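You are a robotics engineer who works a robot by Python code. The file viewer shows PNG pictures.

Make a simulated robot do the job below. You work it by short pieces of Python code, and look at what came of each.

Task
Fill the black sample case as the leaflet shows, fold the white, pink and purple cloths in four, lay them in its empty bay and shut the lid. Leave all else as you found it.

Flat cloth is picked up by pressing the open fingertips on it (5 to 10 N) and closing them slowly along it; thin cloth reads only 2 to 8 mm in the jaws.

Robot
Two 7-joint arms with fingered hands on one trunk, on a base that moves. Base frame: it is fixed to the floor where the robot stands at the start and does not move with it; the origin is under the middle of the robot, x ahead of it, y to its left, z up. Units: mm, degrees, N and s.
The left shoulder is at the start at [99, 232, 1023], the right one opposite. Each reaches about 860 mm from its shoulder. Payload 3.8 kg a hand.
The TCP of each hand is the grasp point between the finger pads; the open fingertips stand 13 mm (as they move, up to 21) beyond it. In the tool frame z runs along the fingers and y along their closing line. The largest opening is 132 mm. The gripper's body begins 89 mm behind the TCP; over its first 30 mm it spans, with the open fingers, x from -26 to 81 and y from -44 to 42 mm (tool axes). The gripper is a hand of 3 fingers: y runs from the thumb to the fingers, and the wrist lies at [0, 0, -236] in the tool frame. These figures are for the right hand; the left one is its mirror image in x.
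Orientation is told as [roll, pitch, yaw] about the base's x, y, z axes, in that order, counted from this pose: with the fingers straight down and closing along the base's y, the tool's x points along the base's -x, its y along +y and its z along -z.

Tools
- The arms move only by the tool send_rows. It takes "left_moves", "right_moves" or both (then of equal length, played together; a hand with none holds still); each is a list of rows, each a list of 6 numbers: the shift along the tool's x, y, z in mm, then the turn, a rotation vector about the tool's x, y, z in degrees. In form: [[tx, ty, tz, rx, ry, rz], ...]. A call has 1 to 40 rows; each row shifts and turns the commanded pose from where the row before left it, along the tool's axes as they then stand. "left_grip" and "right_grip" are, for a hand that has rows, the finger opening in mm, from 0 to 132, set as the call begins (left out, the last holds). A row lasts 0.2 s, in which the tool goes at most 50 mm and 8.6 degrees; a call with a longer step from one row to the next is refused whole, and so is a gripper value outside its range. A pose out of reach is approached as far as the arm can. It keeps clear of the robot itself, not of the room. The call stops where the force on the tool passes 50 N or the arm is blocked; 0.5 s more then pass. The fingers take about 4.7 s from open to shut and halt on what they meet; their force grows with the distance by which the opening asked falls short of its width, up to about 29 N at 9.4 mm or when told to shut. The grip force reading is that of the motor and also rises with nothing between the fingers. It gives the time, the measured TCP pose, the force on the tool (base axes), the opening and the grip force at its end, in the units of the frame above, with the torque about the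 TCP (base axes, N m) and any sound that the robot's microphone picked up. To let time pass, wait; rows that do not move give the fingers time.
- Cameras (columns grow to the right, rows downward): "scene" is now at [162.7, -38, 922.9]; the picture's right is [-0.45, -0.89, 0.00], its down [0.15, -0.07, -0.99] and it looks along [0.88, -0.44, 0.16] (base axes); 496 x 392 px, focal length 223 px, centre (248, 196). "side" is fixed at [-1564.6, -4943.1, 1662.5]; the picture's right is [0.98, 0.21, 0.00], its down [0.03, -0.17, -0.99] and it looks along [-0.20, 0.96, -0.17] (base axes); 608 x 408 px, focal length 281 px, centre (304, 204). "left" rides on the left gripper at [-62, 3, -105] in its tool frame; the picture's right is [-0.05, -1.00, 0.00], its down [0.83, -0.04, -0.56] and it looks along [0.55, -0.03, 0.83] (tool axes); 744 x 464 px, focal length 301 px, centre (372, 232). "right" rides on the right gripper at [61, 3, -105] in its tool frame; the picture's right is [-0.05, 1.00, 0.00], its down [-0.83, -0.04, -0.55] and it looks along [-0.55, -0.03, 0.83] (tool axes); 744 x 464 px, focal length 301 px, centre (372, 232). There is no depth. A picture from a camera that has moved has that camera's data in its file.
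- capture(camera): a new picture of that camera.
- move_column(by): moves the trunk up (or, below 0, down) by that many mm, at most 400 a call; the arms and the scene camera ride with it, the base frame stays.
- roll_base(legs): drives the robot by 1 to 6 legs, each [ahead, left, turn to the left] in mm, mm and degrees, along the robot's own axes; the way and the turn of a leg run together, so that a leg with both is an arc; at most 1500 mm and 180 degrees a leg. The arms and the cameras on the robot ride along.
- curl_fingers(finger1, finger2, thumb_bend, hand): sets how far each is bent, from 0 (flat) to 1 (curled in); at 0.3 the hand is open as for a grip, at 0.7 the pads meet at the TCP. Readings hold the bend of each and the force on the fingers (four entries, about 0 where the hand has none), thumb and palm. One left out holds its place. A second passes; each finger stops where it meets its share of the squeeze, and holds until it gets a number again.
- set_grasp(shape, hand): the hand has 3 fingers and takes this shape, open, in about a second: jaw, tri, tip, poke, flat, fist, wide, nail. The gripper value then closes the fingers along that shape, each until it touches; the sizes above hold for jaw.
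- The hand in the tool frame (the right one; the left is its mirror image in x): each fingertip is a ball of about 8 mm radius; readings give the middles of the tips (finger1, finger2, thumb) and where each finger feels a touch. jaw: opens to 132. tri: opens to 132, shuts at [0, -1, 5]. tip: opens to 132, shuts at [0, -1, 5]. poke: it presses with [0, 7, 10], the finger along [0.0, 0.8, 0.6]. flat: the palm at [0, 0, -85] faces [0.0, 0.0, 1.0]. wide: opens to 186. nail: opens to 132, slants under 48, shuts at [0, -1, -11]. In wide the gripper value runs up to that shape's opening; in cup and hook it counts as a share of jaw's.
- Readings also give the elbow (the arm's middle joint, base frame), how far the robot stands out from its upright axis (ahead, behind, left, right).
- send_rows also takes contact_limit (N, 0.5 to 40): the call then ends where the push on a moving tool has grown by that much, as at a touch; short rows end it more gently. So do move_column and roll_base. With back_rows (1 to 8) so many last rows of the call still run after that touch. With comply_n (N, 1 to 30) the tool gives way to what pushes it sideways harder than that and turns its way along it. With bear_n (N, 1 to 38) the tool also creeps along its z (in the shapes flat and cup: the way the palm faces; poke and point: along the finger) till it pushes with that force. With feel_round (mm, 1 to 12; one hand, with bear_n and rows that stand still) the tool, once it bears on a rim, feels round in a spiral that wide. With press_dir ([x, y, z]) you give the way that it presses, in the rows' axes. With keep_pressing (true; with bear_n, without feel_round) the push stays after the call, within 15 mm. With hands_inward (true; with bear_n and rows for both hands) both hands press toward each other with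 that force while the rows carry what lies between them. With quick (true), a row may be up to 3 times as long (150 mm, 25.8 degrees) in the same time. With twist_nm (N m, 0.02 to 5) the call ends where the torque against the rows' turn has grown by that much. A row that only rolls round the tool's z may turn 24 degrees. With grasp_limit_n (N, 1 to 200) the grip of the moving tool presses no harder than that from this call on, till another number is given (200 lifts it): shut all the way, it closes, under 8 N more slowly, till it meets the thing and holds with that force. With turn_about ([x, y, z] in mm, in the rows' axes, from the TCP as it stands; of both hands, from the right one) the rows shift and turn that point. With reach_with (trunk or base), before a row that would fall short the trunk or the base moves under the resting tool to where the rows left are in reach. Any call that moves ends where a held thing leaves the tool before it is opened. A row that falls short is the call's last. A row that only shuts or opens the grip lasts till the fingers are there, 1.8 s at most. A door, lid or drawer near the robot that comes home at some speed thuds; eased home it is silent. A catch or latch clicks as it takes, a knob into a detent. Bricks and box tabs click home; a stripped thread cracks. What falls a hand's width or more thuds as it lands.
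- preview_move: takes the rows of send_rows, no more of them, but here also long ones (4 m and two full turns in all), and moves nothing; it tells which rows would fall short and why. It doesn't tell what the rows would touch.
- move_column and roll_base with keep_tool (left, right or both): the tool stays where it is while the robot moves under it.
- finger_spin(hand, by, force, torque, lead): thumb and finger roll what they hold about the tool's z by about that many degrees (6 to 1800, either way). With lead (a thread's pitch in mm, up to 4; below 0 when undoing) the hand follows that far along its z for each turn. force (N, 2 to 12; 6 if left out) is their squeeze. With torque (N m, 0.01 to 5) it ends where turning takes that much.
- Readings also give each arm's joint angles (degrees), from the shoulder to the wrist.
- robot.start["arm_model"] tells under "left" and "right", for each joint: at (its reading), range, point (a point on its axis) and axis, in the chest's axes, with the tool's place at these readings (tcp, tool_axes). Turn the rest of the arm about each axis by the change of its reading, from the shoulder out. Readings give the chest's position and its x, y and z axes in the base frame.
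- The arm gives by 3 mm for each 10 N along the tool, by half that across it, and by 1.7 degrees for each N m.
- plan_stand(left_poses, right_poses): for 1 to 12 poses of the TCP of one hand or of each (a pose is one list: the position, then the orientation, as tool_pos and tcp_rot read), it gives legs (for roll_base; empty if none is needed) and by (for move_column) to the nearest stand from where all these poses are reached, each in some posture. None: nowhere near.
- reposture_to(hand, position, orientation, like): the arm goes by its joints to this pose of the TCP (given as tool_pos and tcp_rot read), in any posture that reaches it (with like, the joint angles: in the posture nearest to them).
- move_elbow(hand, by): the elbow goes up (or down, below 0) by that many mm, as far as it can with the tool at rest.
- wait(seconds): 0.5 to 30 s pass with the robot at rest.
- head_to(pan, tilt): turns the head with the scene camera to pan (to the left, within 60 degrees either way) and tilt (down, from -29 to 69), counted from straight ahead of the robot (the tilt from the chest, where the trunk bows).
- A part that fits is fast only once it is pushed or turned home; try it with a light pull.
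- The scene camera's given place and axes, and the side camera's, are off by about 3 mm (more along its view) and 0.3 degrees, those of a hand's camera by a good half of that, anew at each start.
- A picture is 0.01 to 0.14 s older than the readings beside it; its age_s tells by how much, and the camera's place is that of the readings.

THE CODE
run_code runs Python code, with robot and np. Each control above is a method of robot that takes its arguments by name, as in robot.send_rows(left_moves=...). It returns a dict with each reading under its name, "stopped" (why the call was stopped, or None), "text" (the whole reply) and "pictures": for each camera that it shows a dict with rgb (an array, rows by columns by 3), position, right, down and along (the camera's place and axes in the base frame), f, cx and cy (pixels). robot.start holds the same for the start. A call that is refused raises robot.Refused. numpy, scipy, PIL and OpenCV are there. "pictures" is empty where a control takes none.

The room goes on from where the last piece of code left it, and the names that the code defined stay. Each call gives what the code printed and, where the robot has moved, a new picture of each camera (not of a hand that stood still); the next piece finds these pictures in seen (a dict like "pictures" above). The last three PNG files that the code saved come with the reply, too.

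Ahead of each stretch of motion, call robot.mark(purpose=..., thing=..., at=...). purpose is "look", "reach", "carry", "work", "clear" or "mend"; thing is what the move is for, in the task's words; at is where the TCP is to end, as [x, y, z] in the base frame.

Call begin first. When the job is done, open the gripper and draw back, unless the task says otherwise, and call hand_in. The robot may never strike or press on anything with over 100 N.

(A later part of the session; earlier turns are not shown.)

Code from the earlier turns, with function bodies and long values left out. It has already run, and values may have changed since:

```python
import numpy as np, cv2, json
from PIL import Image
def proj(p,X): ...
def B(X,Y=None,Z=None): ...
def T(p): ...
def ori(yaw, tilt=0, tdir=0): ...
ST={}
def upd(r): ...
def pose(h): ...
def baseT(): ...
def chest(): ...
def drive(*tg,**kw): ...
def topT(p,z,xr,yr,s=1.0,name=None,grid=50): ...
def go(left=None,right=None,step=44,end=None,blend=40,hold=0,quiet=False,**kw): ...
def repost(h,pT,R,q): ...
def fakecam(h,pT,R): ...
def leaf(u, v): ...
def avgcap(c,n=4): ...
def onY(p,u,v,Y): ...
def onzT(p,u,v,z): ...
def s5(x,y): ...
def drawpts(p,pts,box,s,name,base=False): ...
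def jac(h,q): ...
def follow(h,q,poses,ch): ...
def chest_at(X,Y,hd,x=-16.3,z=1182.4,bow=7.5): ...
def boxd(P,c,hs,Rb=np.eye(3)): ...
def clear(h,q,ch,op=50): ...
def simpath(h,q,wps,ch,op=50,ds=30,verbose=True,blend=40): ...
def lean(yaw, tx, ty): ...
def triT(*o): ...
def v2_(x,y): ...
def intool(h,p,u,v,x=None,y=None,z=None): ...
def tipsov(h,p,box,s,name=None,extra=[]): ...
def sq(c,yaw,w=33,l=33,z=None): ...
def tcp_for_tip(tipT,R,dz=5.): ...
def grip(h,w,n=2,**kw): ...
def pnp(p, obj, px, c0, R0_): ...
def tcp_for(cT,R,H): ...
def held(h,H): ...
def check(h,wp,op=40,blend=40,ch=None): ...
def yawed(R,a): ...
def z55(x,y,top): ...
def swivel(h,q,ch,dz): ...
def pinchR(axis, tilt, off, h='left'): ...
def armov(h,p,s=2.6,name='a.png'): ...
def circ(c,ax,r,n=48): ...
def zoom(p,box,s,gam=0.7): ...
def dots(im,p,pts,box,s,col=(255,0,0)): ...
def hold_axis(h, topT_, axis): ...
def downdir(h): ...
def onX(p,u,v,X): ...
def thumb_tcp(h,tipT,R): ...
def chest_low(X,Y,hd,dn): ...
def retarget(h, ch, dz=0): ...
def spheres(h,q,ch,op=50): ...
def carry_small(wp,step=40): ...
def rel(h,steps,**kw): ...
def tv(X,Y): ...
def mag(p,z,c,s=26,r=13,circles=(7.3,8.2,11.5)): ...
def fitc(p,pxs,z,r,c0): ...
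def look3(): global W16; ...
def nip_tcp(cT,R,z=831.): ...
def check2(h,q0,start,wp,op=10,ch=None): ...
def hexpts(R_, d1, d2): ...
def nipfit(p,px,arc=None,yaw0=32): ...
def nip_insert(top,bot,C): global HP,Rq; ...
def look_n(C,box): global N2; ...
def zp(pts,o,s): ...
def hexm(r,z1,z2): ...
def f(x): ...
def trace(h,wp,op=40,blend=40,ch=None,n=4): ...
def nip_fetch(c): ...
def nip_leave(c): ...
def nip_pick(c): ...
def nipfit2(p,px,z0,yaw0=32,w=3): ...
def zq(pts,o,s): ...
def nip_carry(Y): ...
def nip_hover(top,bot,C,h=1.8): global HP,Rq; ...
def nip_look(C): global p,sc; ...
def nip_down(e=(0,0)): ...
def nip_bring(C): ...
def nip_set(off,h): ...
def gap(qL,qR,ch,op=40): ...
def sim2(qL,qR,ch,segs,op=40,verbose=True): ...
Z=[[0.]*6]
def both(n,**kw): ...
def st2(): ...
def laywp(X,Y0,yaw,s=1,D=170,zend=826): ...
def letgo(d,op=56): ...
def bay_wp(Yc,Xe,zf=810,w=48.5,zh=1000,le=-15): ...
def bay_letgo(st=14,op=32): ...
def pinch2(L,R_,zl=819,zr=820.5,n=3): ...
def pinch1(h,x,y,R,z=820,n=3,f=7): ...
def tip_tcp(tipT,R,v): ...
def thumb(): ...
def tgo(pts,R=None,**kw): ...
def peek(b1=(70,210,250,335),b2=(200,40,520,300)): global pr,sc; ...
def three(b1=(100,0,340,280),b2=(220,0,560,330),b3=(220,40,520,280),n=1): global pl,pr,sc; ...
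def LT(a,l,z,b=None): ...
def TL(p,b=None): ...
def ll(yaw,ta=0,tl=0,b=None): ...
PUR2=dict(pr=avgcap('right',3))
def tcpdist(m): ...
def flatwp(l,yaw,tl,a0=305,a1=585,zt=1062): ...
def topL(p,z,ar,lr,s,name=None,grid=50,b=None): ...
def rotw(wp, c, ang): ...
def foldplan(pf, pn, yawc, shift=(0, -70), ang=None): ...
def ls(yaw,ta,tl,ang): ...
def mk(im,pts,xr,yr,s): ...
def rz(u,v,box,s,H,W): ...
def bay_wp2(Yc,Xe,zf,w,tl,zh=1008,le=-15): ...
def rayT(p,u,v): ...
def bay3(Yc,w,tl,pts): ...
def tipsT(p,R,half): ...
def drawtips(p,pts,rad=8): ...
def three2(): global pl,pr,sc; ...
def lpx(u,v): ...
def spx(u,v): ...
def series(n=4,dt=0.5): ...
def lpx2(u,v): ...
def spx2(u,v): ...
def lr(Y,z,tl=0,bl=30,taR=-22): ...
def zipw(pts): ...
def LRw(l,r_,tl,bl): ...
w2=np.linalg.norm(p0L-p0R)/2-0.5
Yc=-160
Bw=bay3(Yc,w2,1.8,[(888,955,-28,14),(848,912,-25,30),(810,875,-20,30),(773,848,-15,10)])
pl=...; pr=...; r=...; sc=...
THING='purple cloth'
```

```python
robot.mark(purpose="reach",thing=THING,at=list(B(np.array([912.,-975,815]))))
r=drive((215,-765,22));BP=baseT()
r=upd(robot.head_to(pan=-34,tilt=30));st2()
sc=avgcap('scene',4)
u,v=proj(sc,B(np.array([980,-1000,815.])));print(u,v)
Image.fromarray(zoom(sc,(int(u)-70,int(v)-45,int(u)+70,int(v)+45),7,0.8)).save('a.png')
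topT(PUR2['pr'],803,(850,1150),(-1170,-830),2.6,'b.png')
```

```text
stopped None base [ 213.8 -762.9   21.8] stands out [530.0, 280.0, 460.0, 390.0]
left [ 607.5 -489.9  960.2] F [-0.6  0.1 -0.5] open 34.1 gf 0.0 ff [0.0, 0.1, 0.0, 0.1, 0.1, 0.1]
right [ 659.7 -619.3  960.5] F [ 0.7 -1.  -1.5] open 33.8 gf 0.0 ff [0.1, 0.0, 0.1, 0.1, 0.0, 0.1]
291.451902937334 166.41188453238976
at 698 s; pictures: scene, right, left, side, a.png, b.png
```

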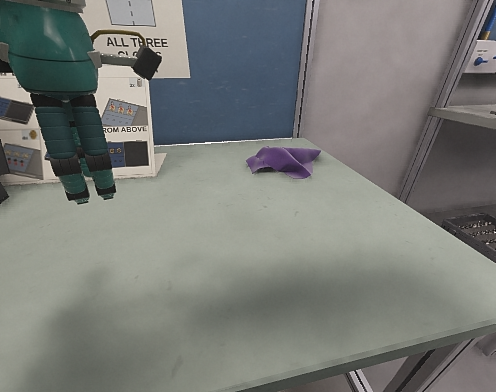

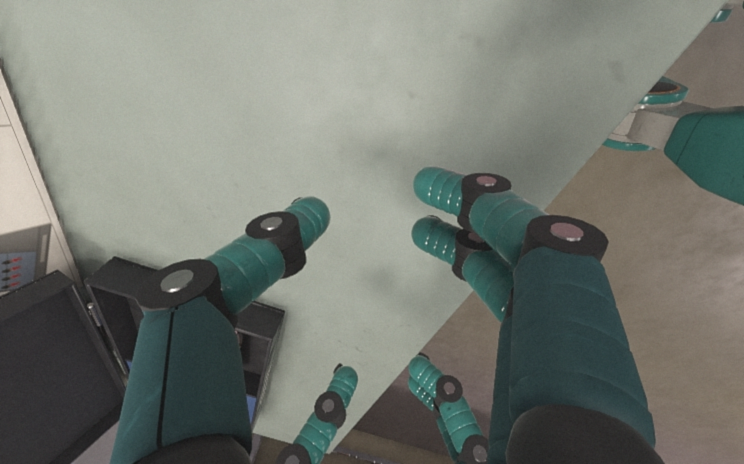

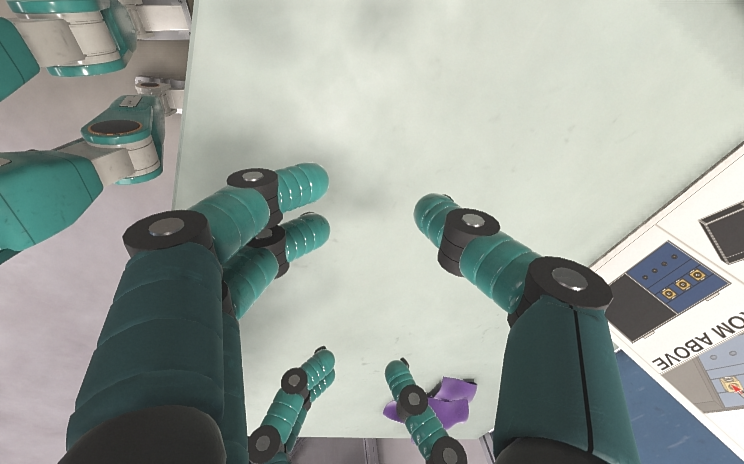

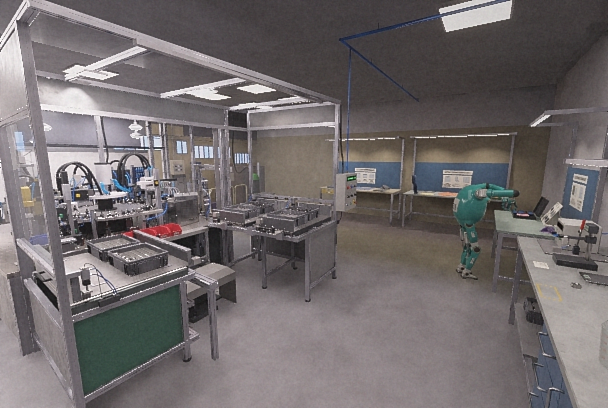

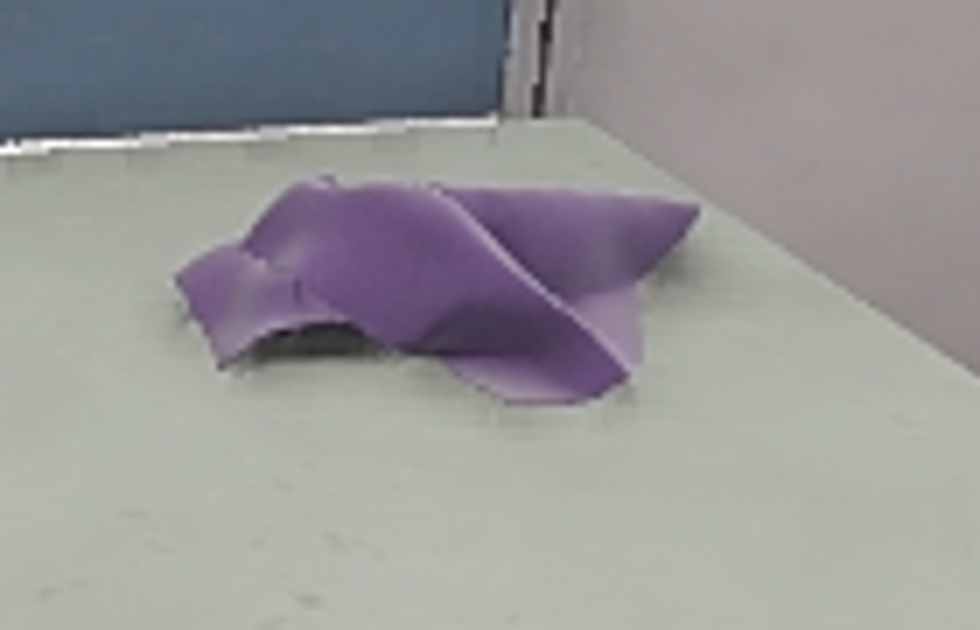

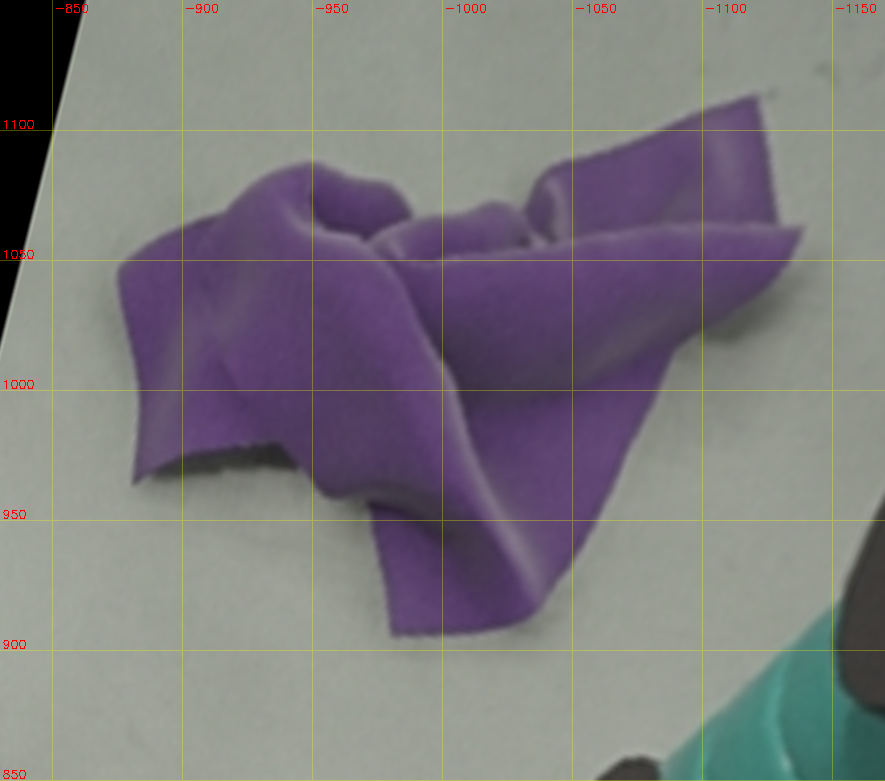

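```python
pe=np.array([916.,-1001,815]);Re=ori(185)
wr=[((800,-880,945),ori(150),80),((pe[0],pe[1]+2,872),Re)]
sim2(ST['left_joint angles'],ST['right_joint angles'],chest(),[(None,wr),(None,[(pe,Re)])],30)
r=go(right=wr,step=44,end=14,right_grip=24,quiet=True);print(r['stopped']);st2()
sc=avgcap('scene',2);pr=avgcap('right',3)
Image.fromarray(drawtips(pr,tipsT(pe,Re,21))['rgb']).rotate(180).save('a.png')
Image.fromarray(mk(topT(pr,804,(860,1010),(-1090,-930),5),tipsT(pe,Re,21),(860,1010),(-1090,-930),5)).save('b.png')
```

```text
gap (114, 'palm', 'palm')
   l err 0 mg 39 (143, 'table', 'fing') q [ 93  54 -81 105 -91  75  72] elb [ 352 -288 1237]
   r err 0 mg 34 (59, 'table', 'fing') q [ 75  59 -77  42 -82  78 -75] elb [  632 -1071  1167]
gap (449, 'fore', 'upper')
   l err 0 mg 39 (143, 'table', 'fing') q [ 93  54 -81 105 -91  75  72] elb [ 352 -288 1237]
   r err 0 mg 32 (2, 'table', 'fing') q [ 71  53 -77  34 -82  73 -79] elb [  632 -1050  1133]
None
left [ 607.5 -490.   960.4] F [-0.7  0.2  0. ] open 34.1 gf 0.0 ff [0.0, 0.1, 0.1, 0.0, 0.0, 0.0]
right [ 916.8 -998.4  879.8] F [ 0.9 -0.7 -1.2] open 23.6 gf 0.0 ff [0.0, 0.1, 0.0, 0.1, 0.0, 0.0]
at 701 s; pictures: scene, right, side, a.png, b.png
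```

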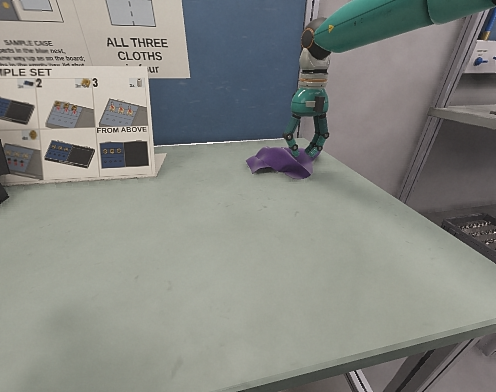

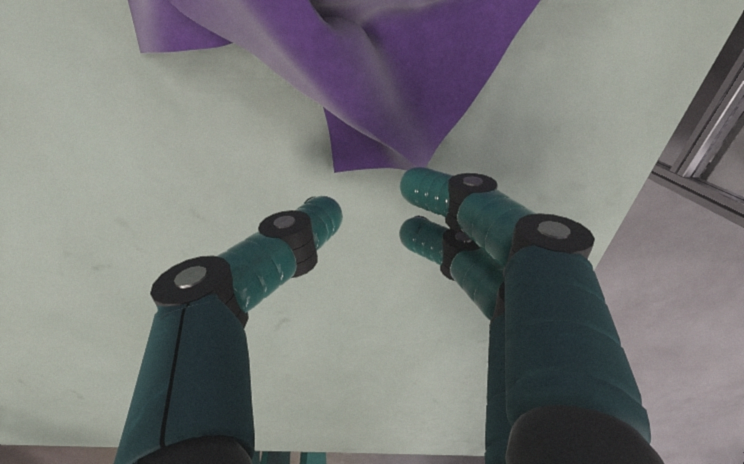

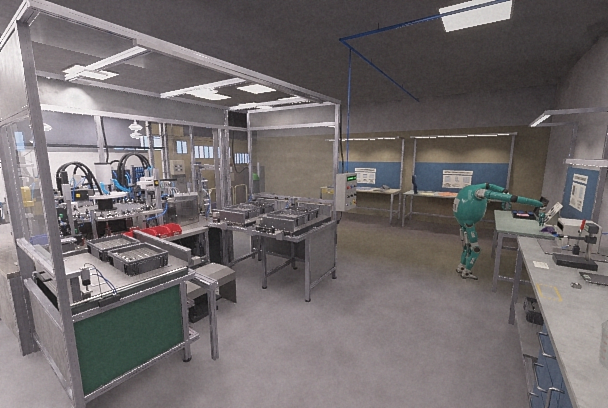

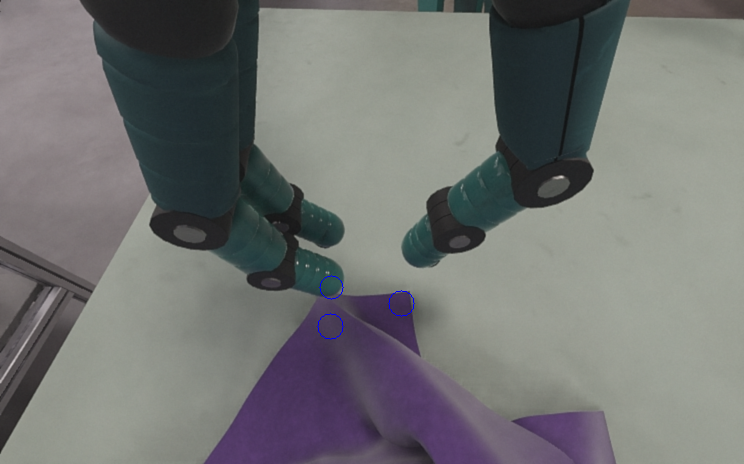

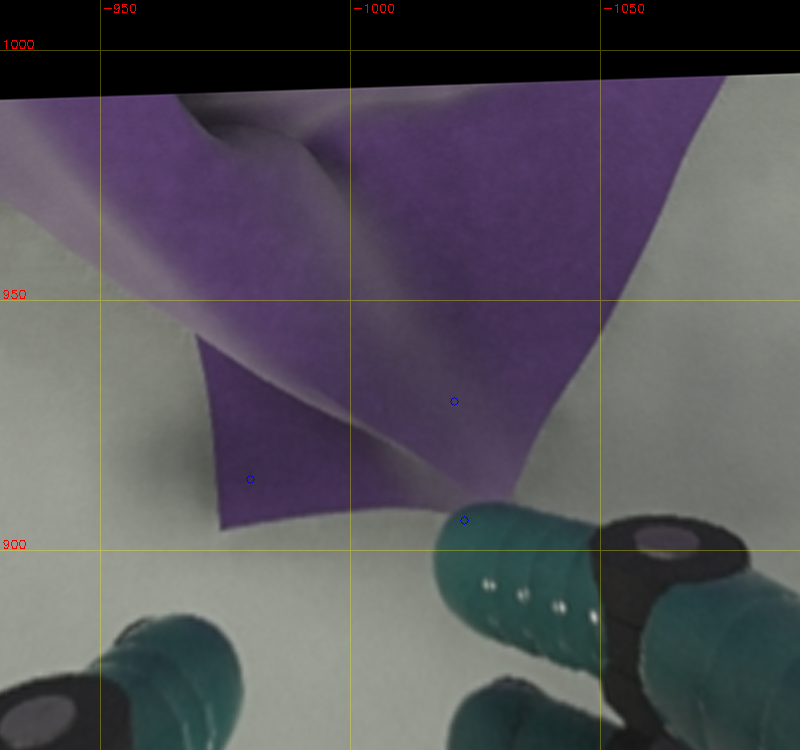

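```python
sc=avgcap('scene',4)
Image.fromarray(zoom(sc,(240,135,330,190),11,0.7)).save('a.png')
Image.fromarray(zoom(pr,(120,0,500,200),2.8,0.7)).save('b.png')
P2=PUR2['pr']
def frompx(p,X,Y,z): return proj(p,B(np.array([X,Y,z],float)))
for nm,(X,Y),uv in[('C1',(905.5,-980),(334,172)),('C2',(963,-881),(140,53)),('tip',(915,-1037),(427,165))]:
    print(nm,triT((P2,)+tuple(frompx(P2,X,Y,803)),(pr,)+uv))
print(T(P2['position']),T(pr['position']))
```

```text
C1 (array([ 904.6, -976.8,  806. ]), [2.9, 2.9])
C2 (array([ 964.6, -878.7,  804.9]), [3.3, 3.3])
tip (array([  912.3, -1033.8,   807.4]), [2.1, 2.1])
[ 636.1 -918.2 1292.5] [ 977.9 -997.3  985.2]
at 701 s; pictures: a.png, b.png
```

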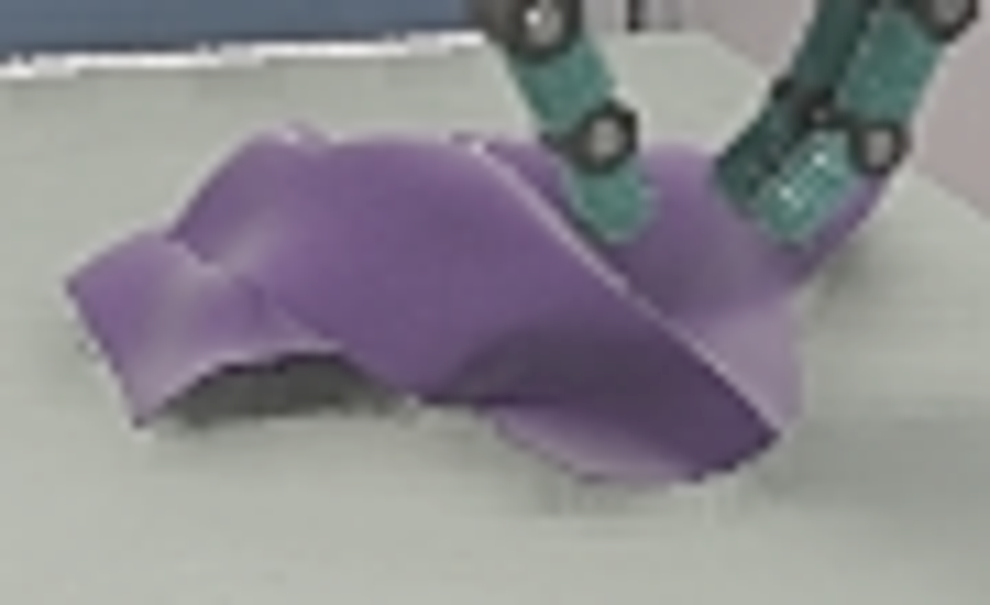

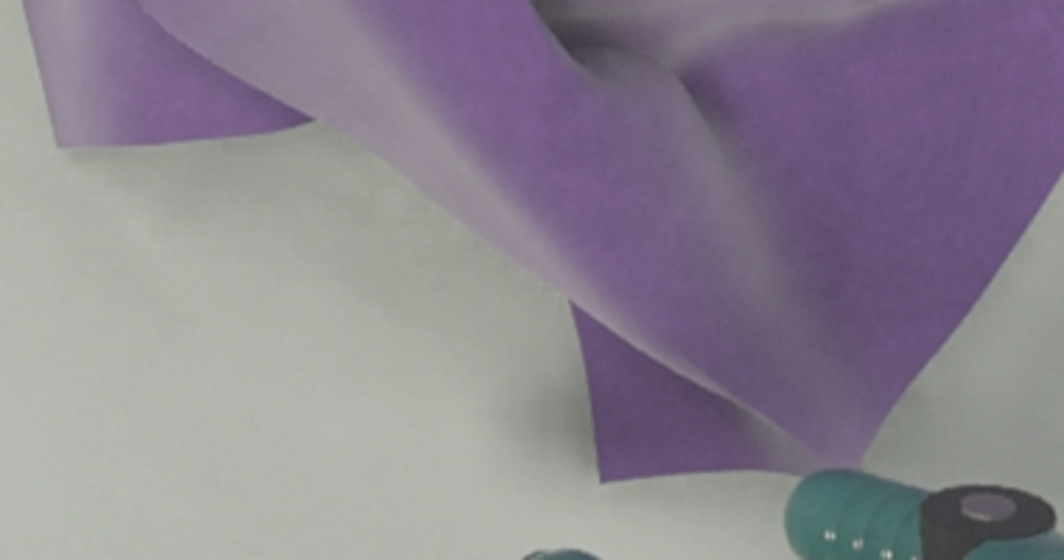

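```python
Re=ori(95.5);pe=np.array([927.,-988,815])
wr=[((905,-990,862),ori(110),20),((912,-989,823),Re,6),((pe[0],pe[1],821),Re)]
sim2(ST['left_joint angles'],ST['right_joint angles'],chest(),[(None,wr)],24)
robot.mark(purpose="reach",thing=THING,at=list(B(pe)))
r=go(right=wr[:1]+[((910,-989,845),Re)],step=30,end=12,right_grip=20,quiet=True);print(r['stopped']);st2()
pr=avgcap('right',2)
Image.fromarray(zoom(drawtips(pr,tipsT(pe,Re,19)),(220,40,520,320),3,0.75)).rotate(180).save('a.png')
```

```text
gap (430, 'fore', 'upper')
   l err 0 mg 39 (144, 'table', 'fing') q [ 93  54 -81 105 -91  75  72] elb [ 352 -289 1237]
   r err 0 mg 20 (8, 'table', 'fing') q [ 74  46 -78  22 -80  75   5] elb [  638 -1013  1130]
None
left [ 607.4 -489.9  960.3] F [-0.2 -0.1 -0.1] open 34.1 gf 0.1 ff [0.1, 0.0, 0.1, 0.1, 0.0, 0.0]
right [ 909.7 -989.7  844.7] F [ 0.5 -0.9 -1.2] open 20.1 gf 0.0 ff [0.0, 0.0, 0.1, 0.1, 0.0, 0.0]
at 706 s; pictures: scene, right, side, a.png
```

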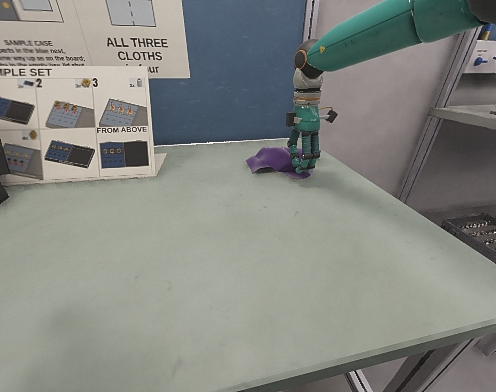

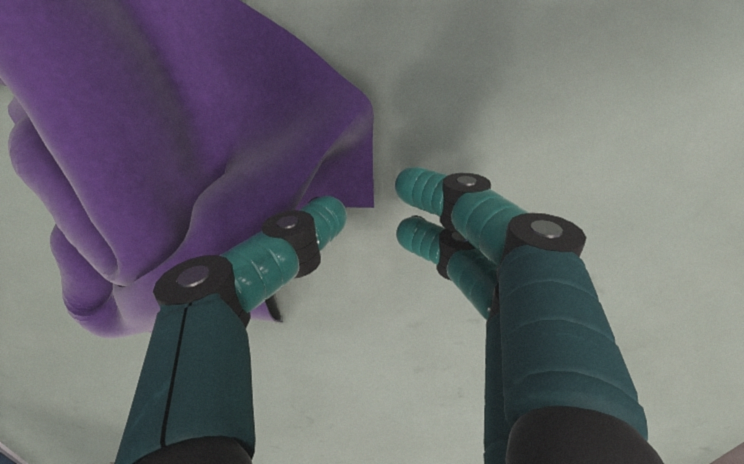

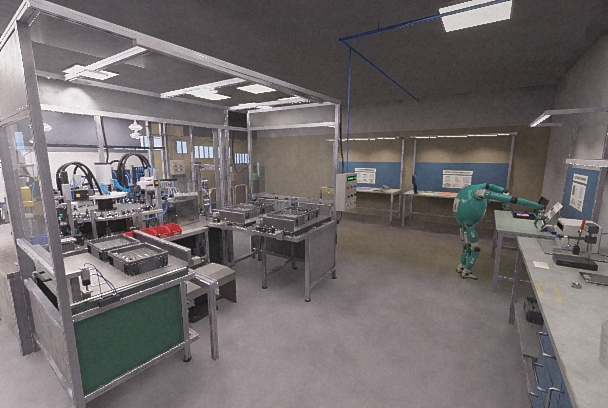

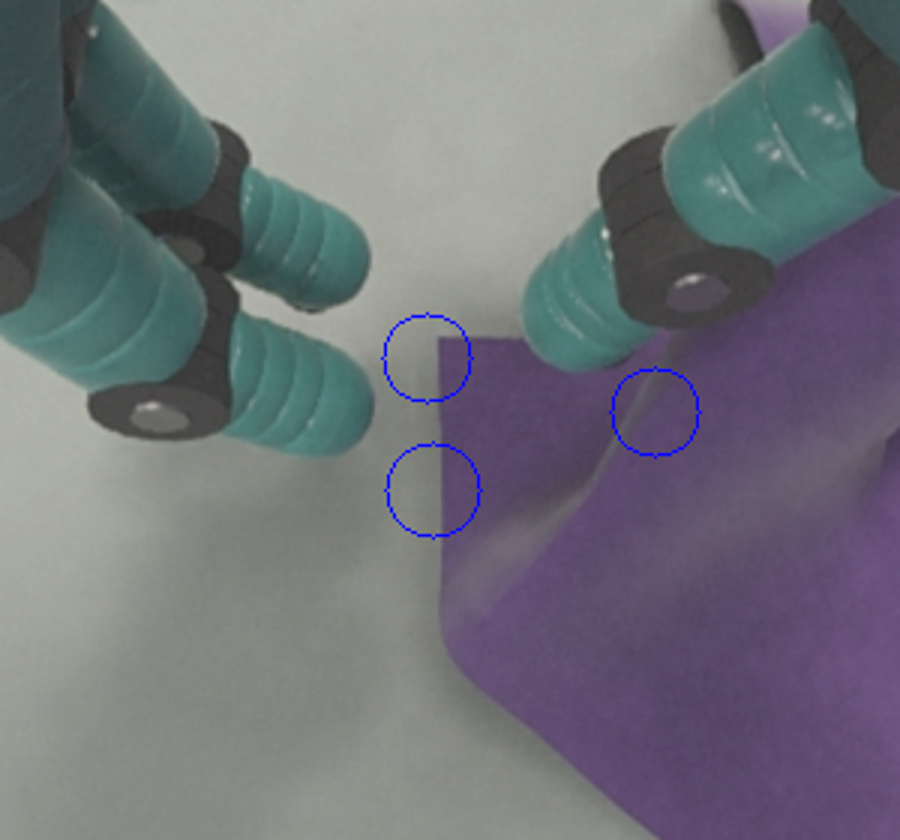

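```python
pe=np.array([932.,-987,815])
wr=[((911,-989,823),Re,6),((pe[0],pe[1],820.5),Re)]
sim2(ST['left_joint angles'],ST['right_joint angles'],chest(),[(None,wr)],24)
r=go(right=wr,step=10,quiet=True);print(r['stopped']);st2()
pr=avgcap('right',2)
Image.fromarray(zoom(pr,(220,40,520,320),3,0.75)).rotate(180).save('a.png')
```

```text
gap (417, 'fore', 'upper')
   l err 0 mg 39 (144, 'table', 'fing') q [ 93  54 -81 105 -91  75  72] elb [ 352 -288 1237]
   r err 2 mg 13 (8, 'table', 'fing') q [ 74  43 -77  15 -80  76   1] elb [ 638 -993 1125]
None
left [ 607.4 -489.9  960.3] F [-0.6  0.3  0.2] open 34.1 gf 0.1 ff [0.0, 0.1, 0.0, 0.0, 0.0, 0.0]
right [ 930.9 -987.4  821.7] F [ 0.5 -0.8 -1.4] open 20.1 gf 0.1 ff [0.1, 0.0, 0.1, 0.0, 0.1, 0.1]
at 707 s; pictures: scene, right, side, a.png
```

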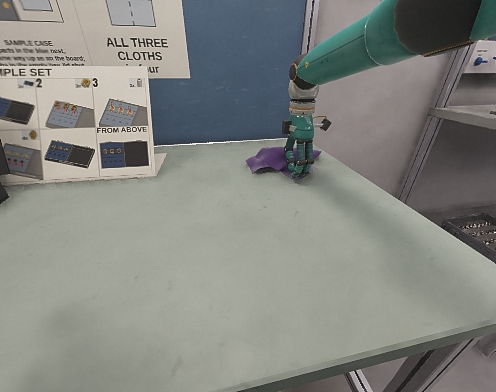

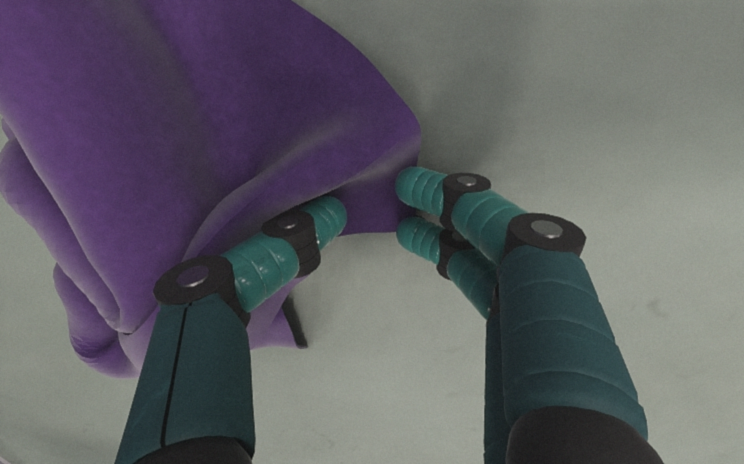

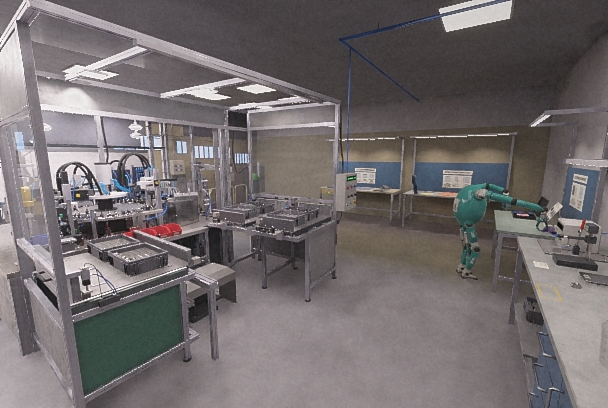

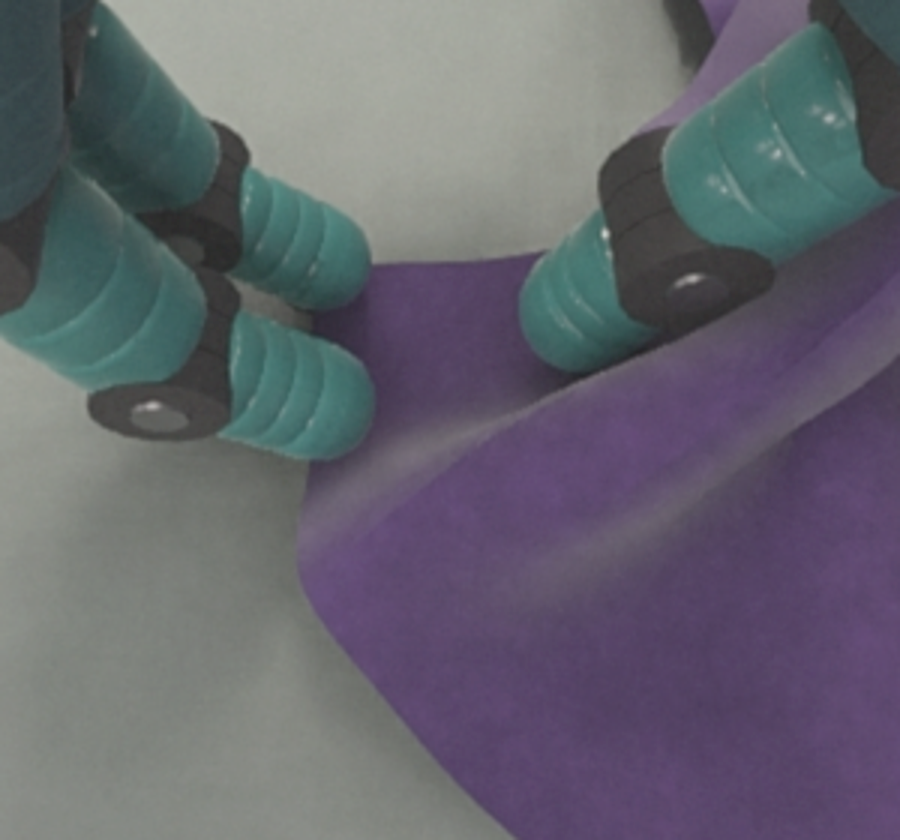

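```python
robot.mark(purpose="work",thing=THING,at=list(B(pe)))
r=rel('right',[(1.5,0,-3)]+[(0,0,0)]*4,bear_n=7);print(r['stopped'],ST['right_joint angles']);st2()
pr=avgcap('right',1);Image.fromarray(zoom(pr,(220,80,520,320),3,0.75)).rotate(180).save('a.png')
if T(ST['right_ft_force'])[2]>3:
    r=upd(robot.send_rows(right_moves=Z*3,right_grip=0,bear_n=7));print(r['stopped']);st2();print(ST['right_fingertips'])
    pr=avgcap('right',2);Image.fromarray(zoom(pr,(220,80,520,320),3,0.75)).rotate(180).save('b.png')
```

```text
None [74.1, 42.6, -77.0, 14.1, -80.6, 75.3, 1.2]
left [ 607.4 -489.8  960.2] F [-0.5  0.1 -0.1] open 34.1 gf 0.1 ff [0.0, 0.0, 0.1, 0.0, 0.0, 0.0]
right [ 929.9 -987.2  817.7] F [ 0.8 -0.9 -0.9] open 20.1 gf 0.0 ff [0.1, 0.1, 0.0, 0.1, 0.0, 0.1]
at 708 s; pictures: scene, right, side, a.png
```

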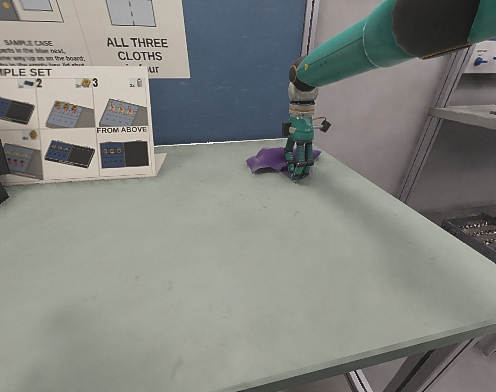

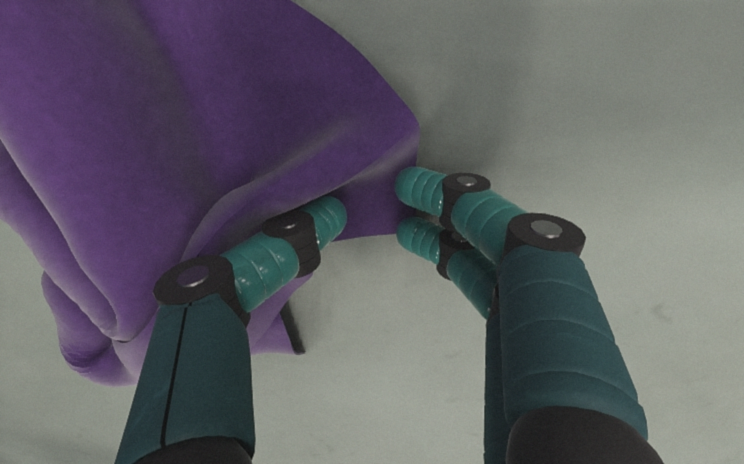

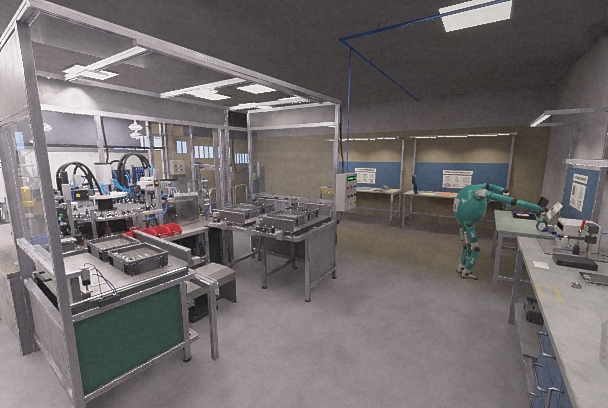

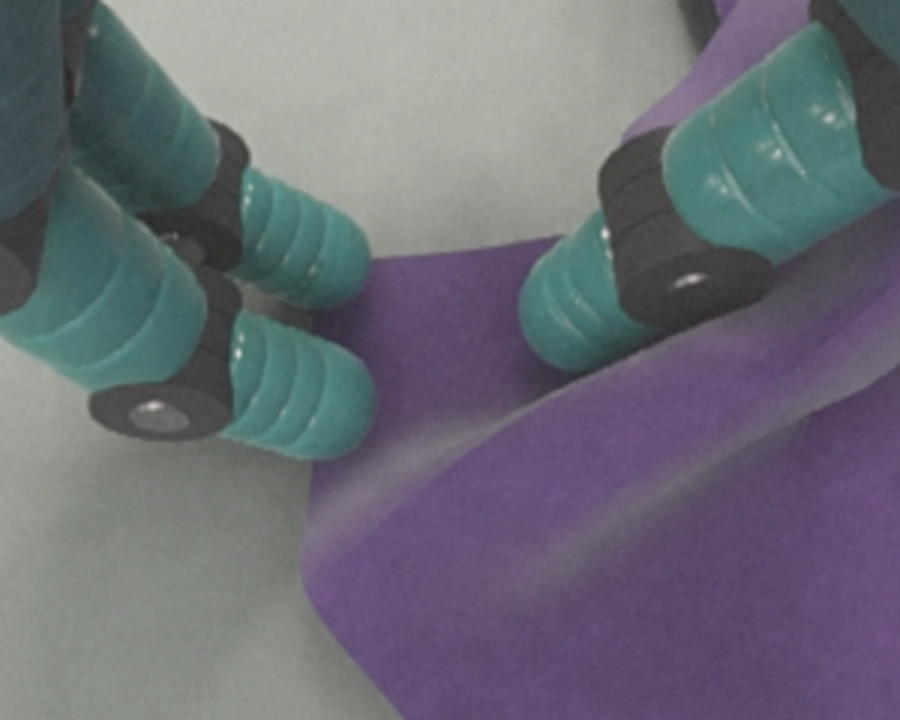

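```python
b=baseT()
r=drive((b[0]+14,b[1],b[2]),keep_tool='right');BP=baseT();st2();print(ST['right_joint angles'])
pr=avgcap('right',1);Image.fromarray(zoom(pr,(220,80,520,320),3,0.75)).rotate(180).save('a.png')
```

```text
stopped None base [ 227.8 -764.9   22. ] stands out [630.0, 280.0, 460.0, 550.0]
left [ 621.  -489.6  960. ] F [-0.4  0.5 -0.1] open 34.1 gf 0.1 ff [0.0, 0.0, 0.0, 0.0, 0.1, 0.0]
right [ 931.4 -986.6  817.7] F [ 0.9 -0.8 -1. ] open 21.4 gf 0.1 ff [0.0, 0.0, 0.0, 0.0, 0.1, 0.1]
[73.5, 51.9, -83.1, 33.7, -77.2, 71.8, 11.4]
at 711 s; pictures: scene, left, side, a.png
```

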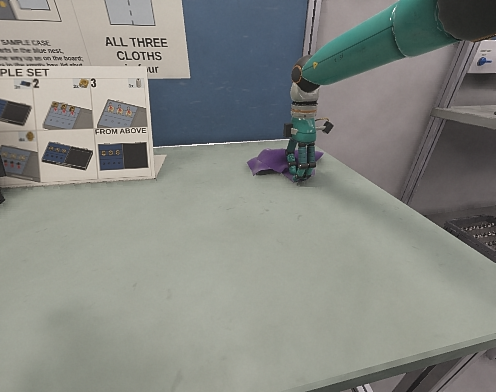

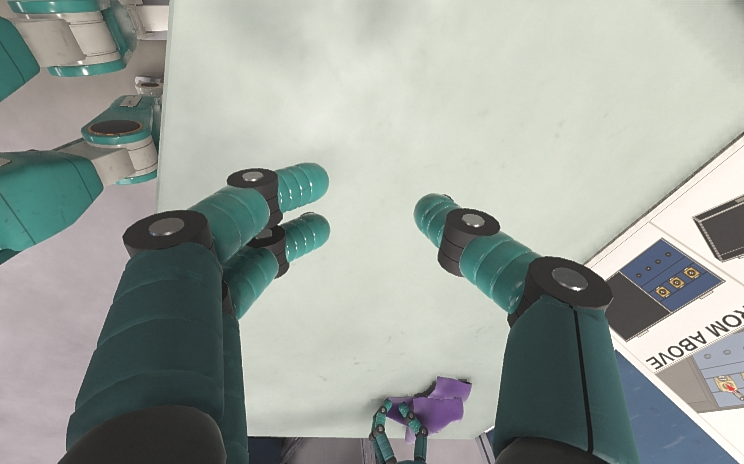

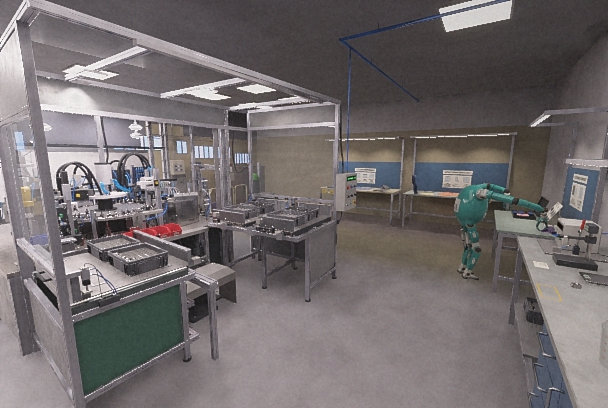

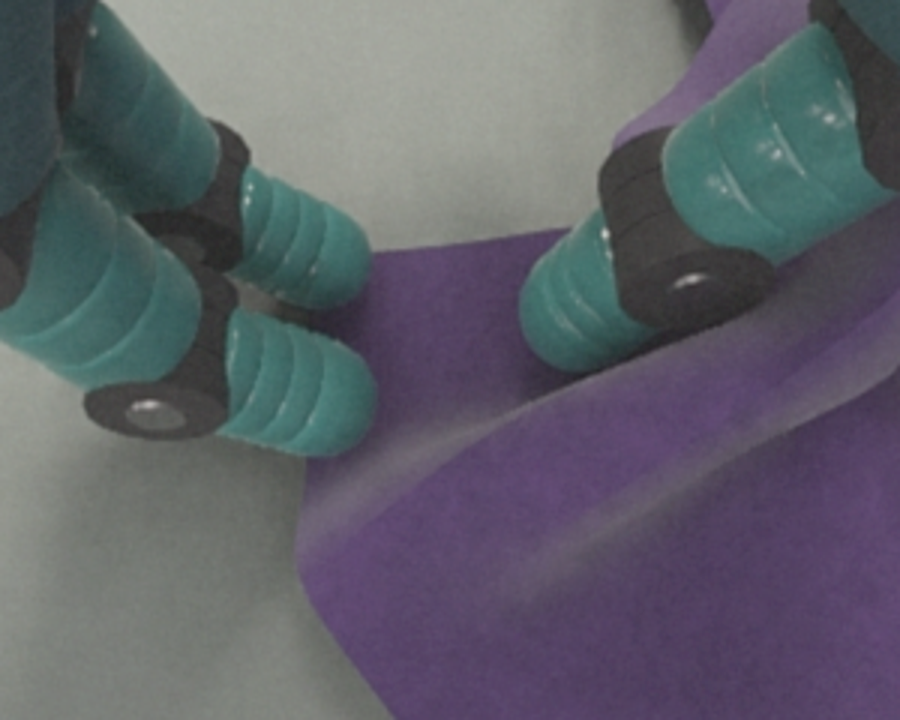

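```python
r=upd(robot.send_rows(right_moves=Z*3,bear_n=7));print(r['stopped']);st2()
if T(ST['right_ft_force'])[2]>3:
    r=upd(robot.send_rows(right_moves=Z*3,right_grip=0,bear_n=7));print(r['stopped']);st2();print(ST['right_fingertips'])
pr=avgcap('right',2);Image.fromarray(zoom(pr,(220,80,520,320),3,0.75)).rotate(180).save('b.png')
```

```text
None
left [ 621.  -489.4  960.5] F [-0.4 -0.1 -0.2] open 34.1 gf 0.0 ff [0.0, 0.0, 0.0, 0.0, 0.0, 0.0]
right [ 933.4 -986.   817.5] F [ 0.  -0.6  1. ] open 21.4 gf 0.0 ff [0.1, 0.0, 0.0, 0.1, 0.0, 0.0]
at 712 s; pictures: scene, side, b.png
```

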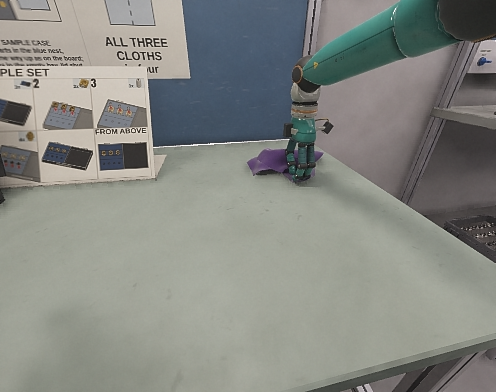

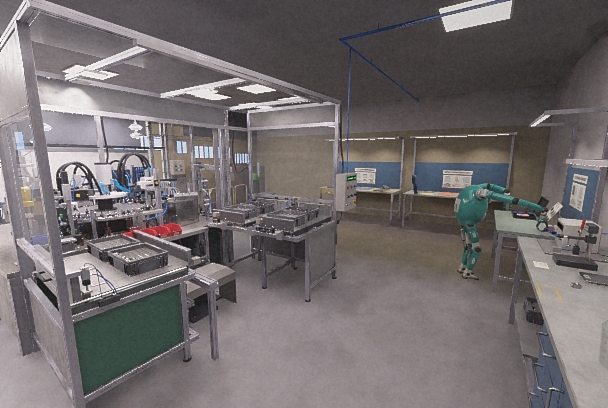

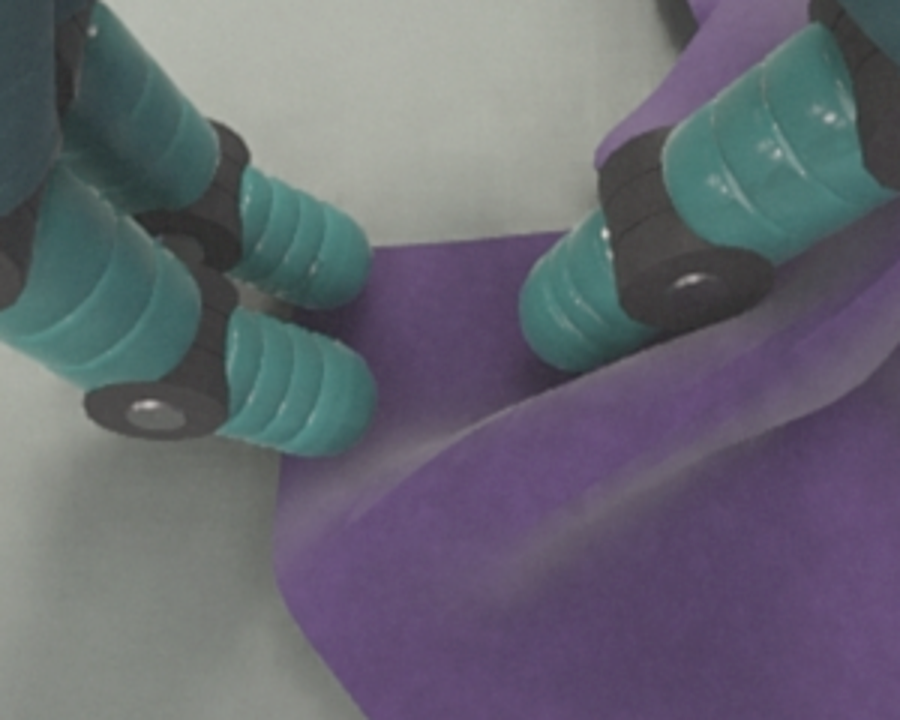

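```python
r=upd(robot.send_rows(right_moves=Z*4,bear_n=7));print(r['stopped']);st2()
if T(ST['right_ft_force'])[2]>3:
    r=upd(robot.send_rows(right_moves=Z*3,right_grip=0,bear_n=7));print(r['stopped']);st2();print(ST['right_fingertips'])
else: print(r['text'])
pr=avgcap('right',2);Image.fromarray(zoom(pr,(220,80,520,320),3,0.75)).rotate(180).save('b.png')
```

```text
None
left [ 620.4 -489.3  959.8] F [-0.7  0.1 -0.5] open 34.1 gf 0.1 ff [0.0, 0.1, 0.1, 0.0, 0.0, 0.0]
right [ 933.  -986.2  816.8] F [-0.9 -1.   7.8] open 21.7 gf 0.0 ff [0.0, 0.0, 0.0, 0.0, 0.0, 0.1]
None
left [ 620.8 -489.4  960.4] F [-0.7  0.1 -0.2] open 34.1 gf 0.1 ff [0.0, 0.0, 0.0, 0.0, 0.1, 0.0]
right [ 933.8 -985.4  817.4] F [-0.2 -1.4  5.5] open 0.0 gf 28.9 ff [0.0, 0.1, 0.0, 0.1, 0.0, 0.1]
[[11.8, 0.8, 1.4], [-12.2, 8.3, 5.6], [0.2, -3.2, 3.9]]
at 715 s; pictures: scene, right, side, b.png
```

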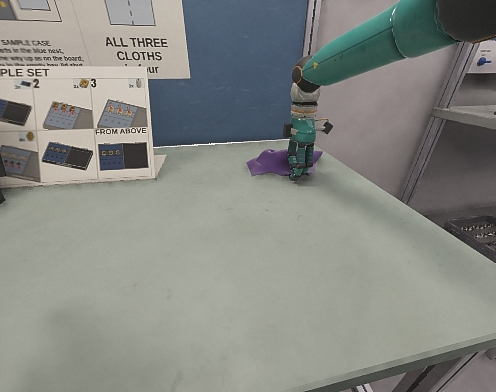

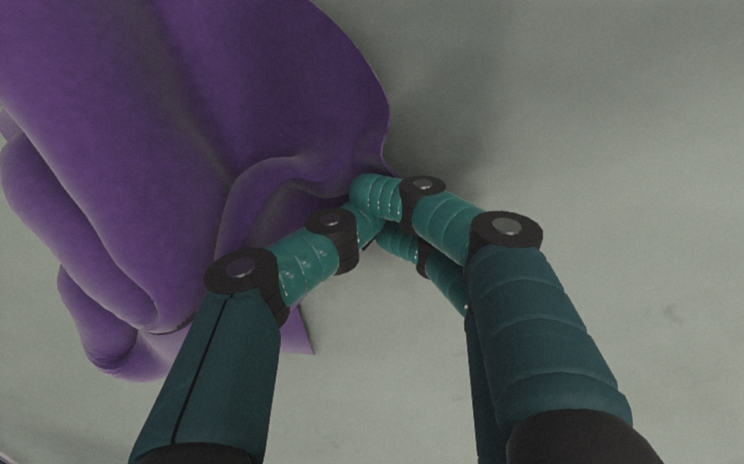

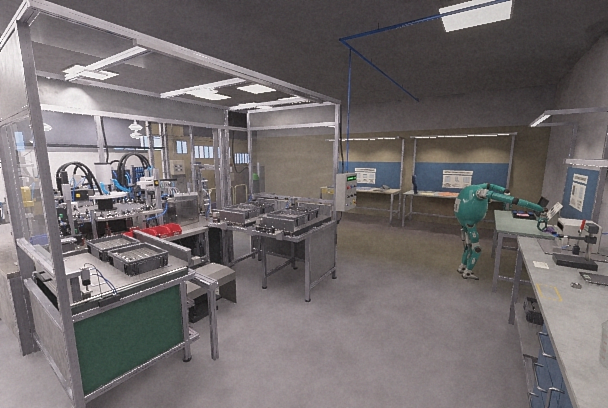

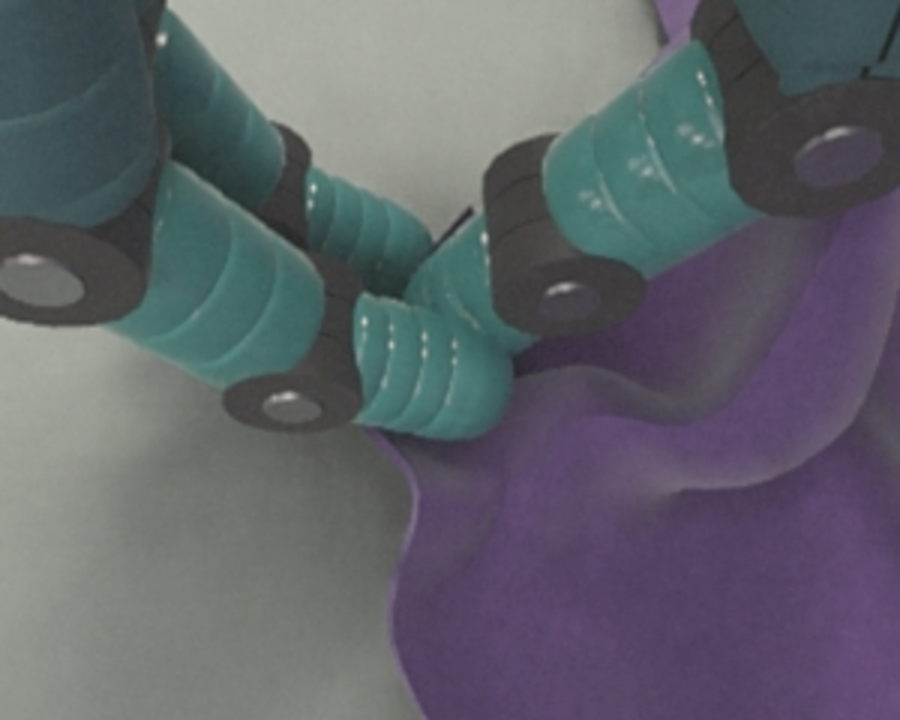

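```python
r=rel('right',[(0,0,6),(-2,1,10),(-5,2,14),(-6,3,14),(-5,2,10)]);print(r['stopped']);st2();print(ST['right_fingertips'])
pr=avgcap('right',2);Image.fromarray(zoom(pr,(220,80,520,320),3,0.75)).rotate(180).save('b.png')
sc=avgcap('scene',3);Image.fromarray(zoom(sc,(240,120,340,195),9,0.7)).save('a.png')
```

```text
None
left [ 621.7 -489.5  967.9] F [-0.8  0.6 -0.1] open 34.1 gf 0.0 ff [0.0, 0.0, 0.0, 0.1, 0.1, 0.0]
right [ 915.1 -978.   868. ] F [ 0.8 -0.9 -1.5] open 0.0 gf 30.0 ff [0.0, 0.0, 0.0, 0.0, 0.0, 0.0]
[[11.8, 0.8, 1.4], [-12.3, 9.3, 6.3], [-0.6, -2.0, 2.7]]
at 717 s; pictures: scene, right, left, side, b.png, a.png
```

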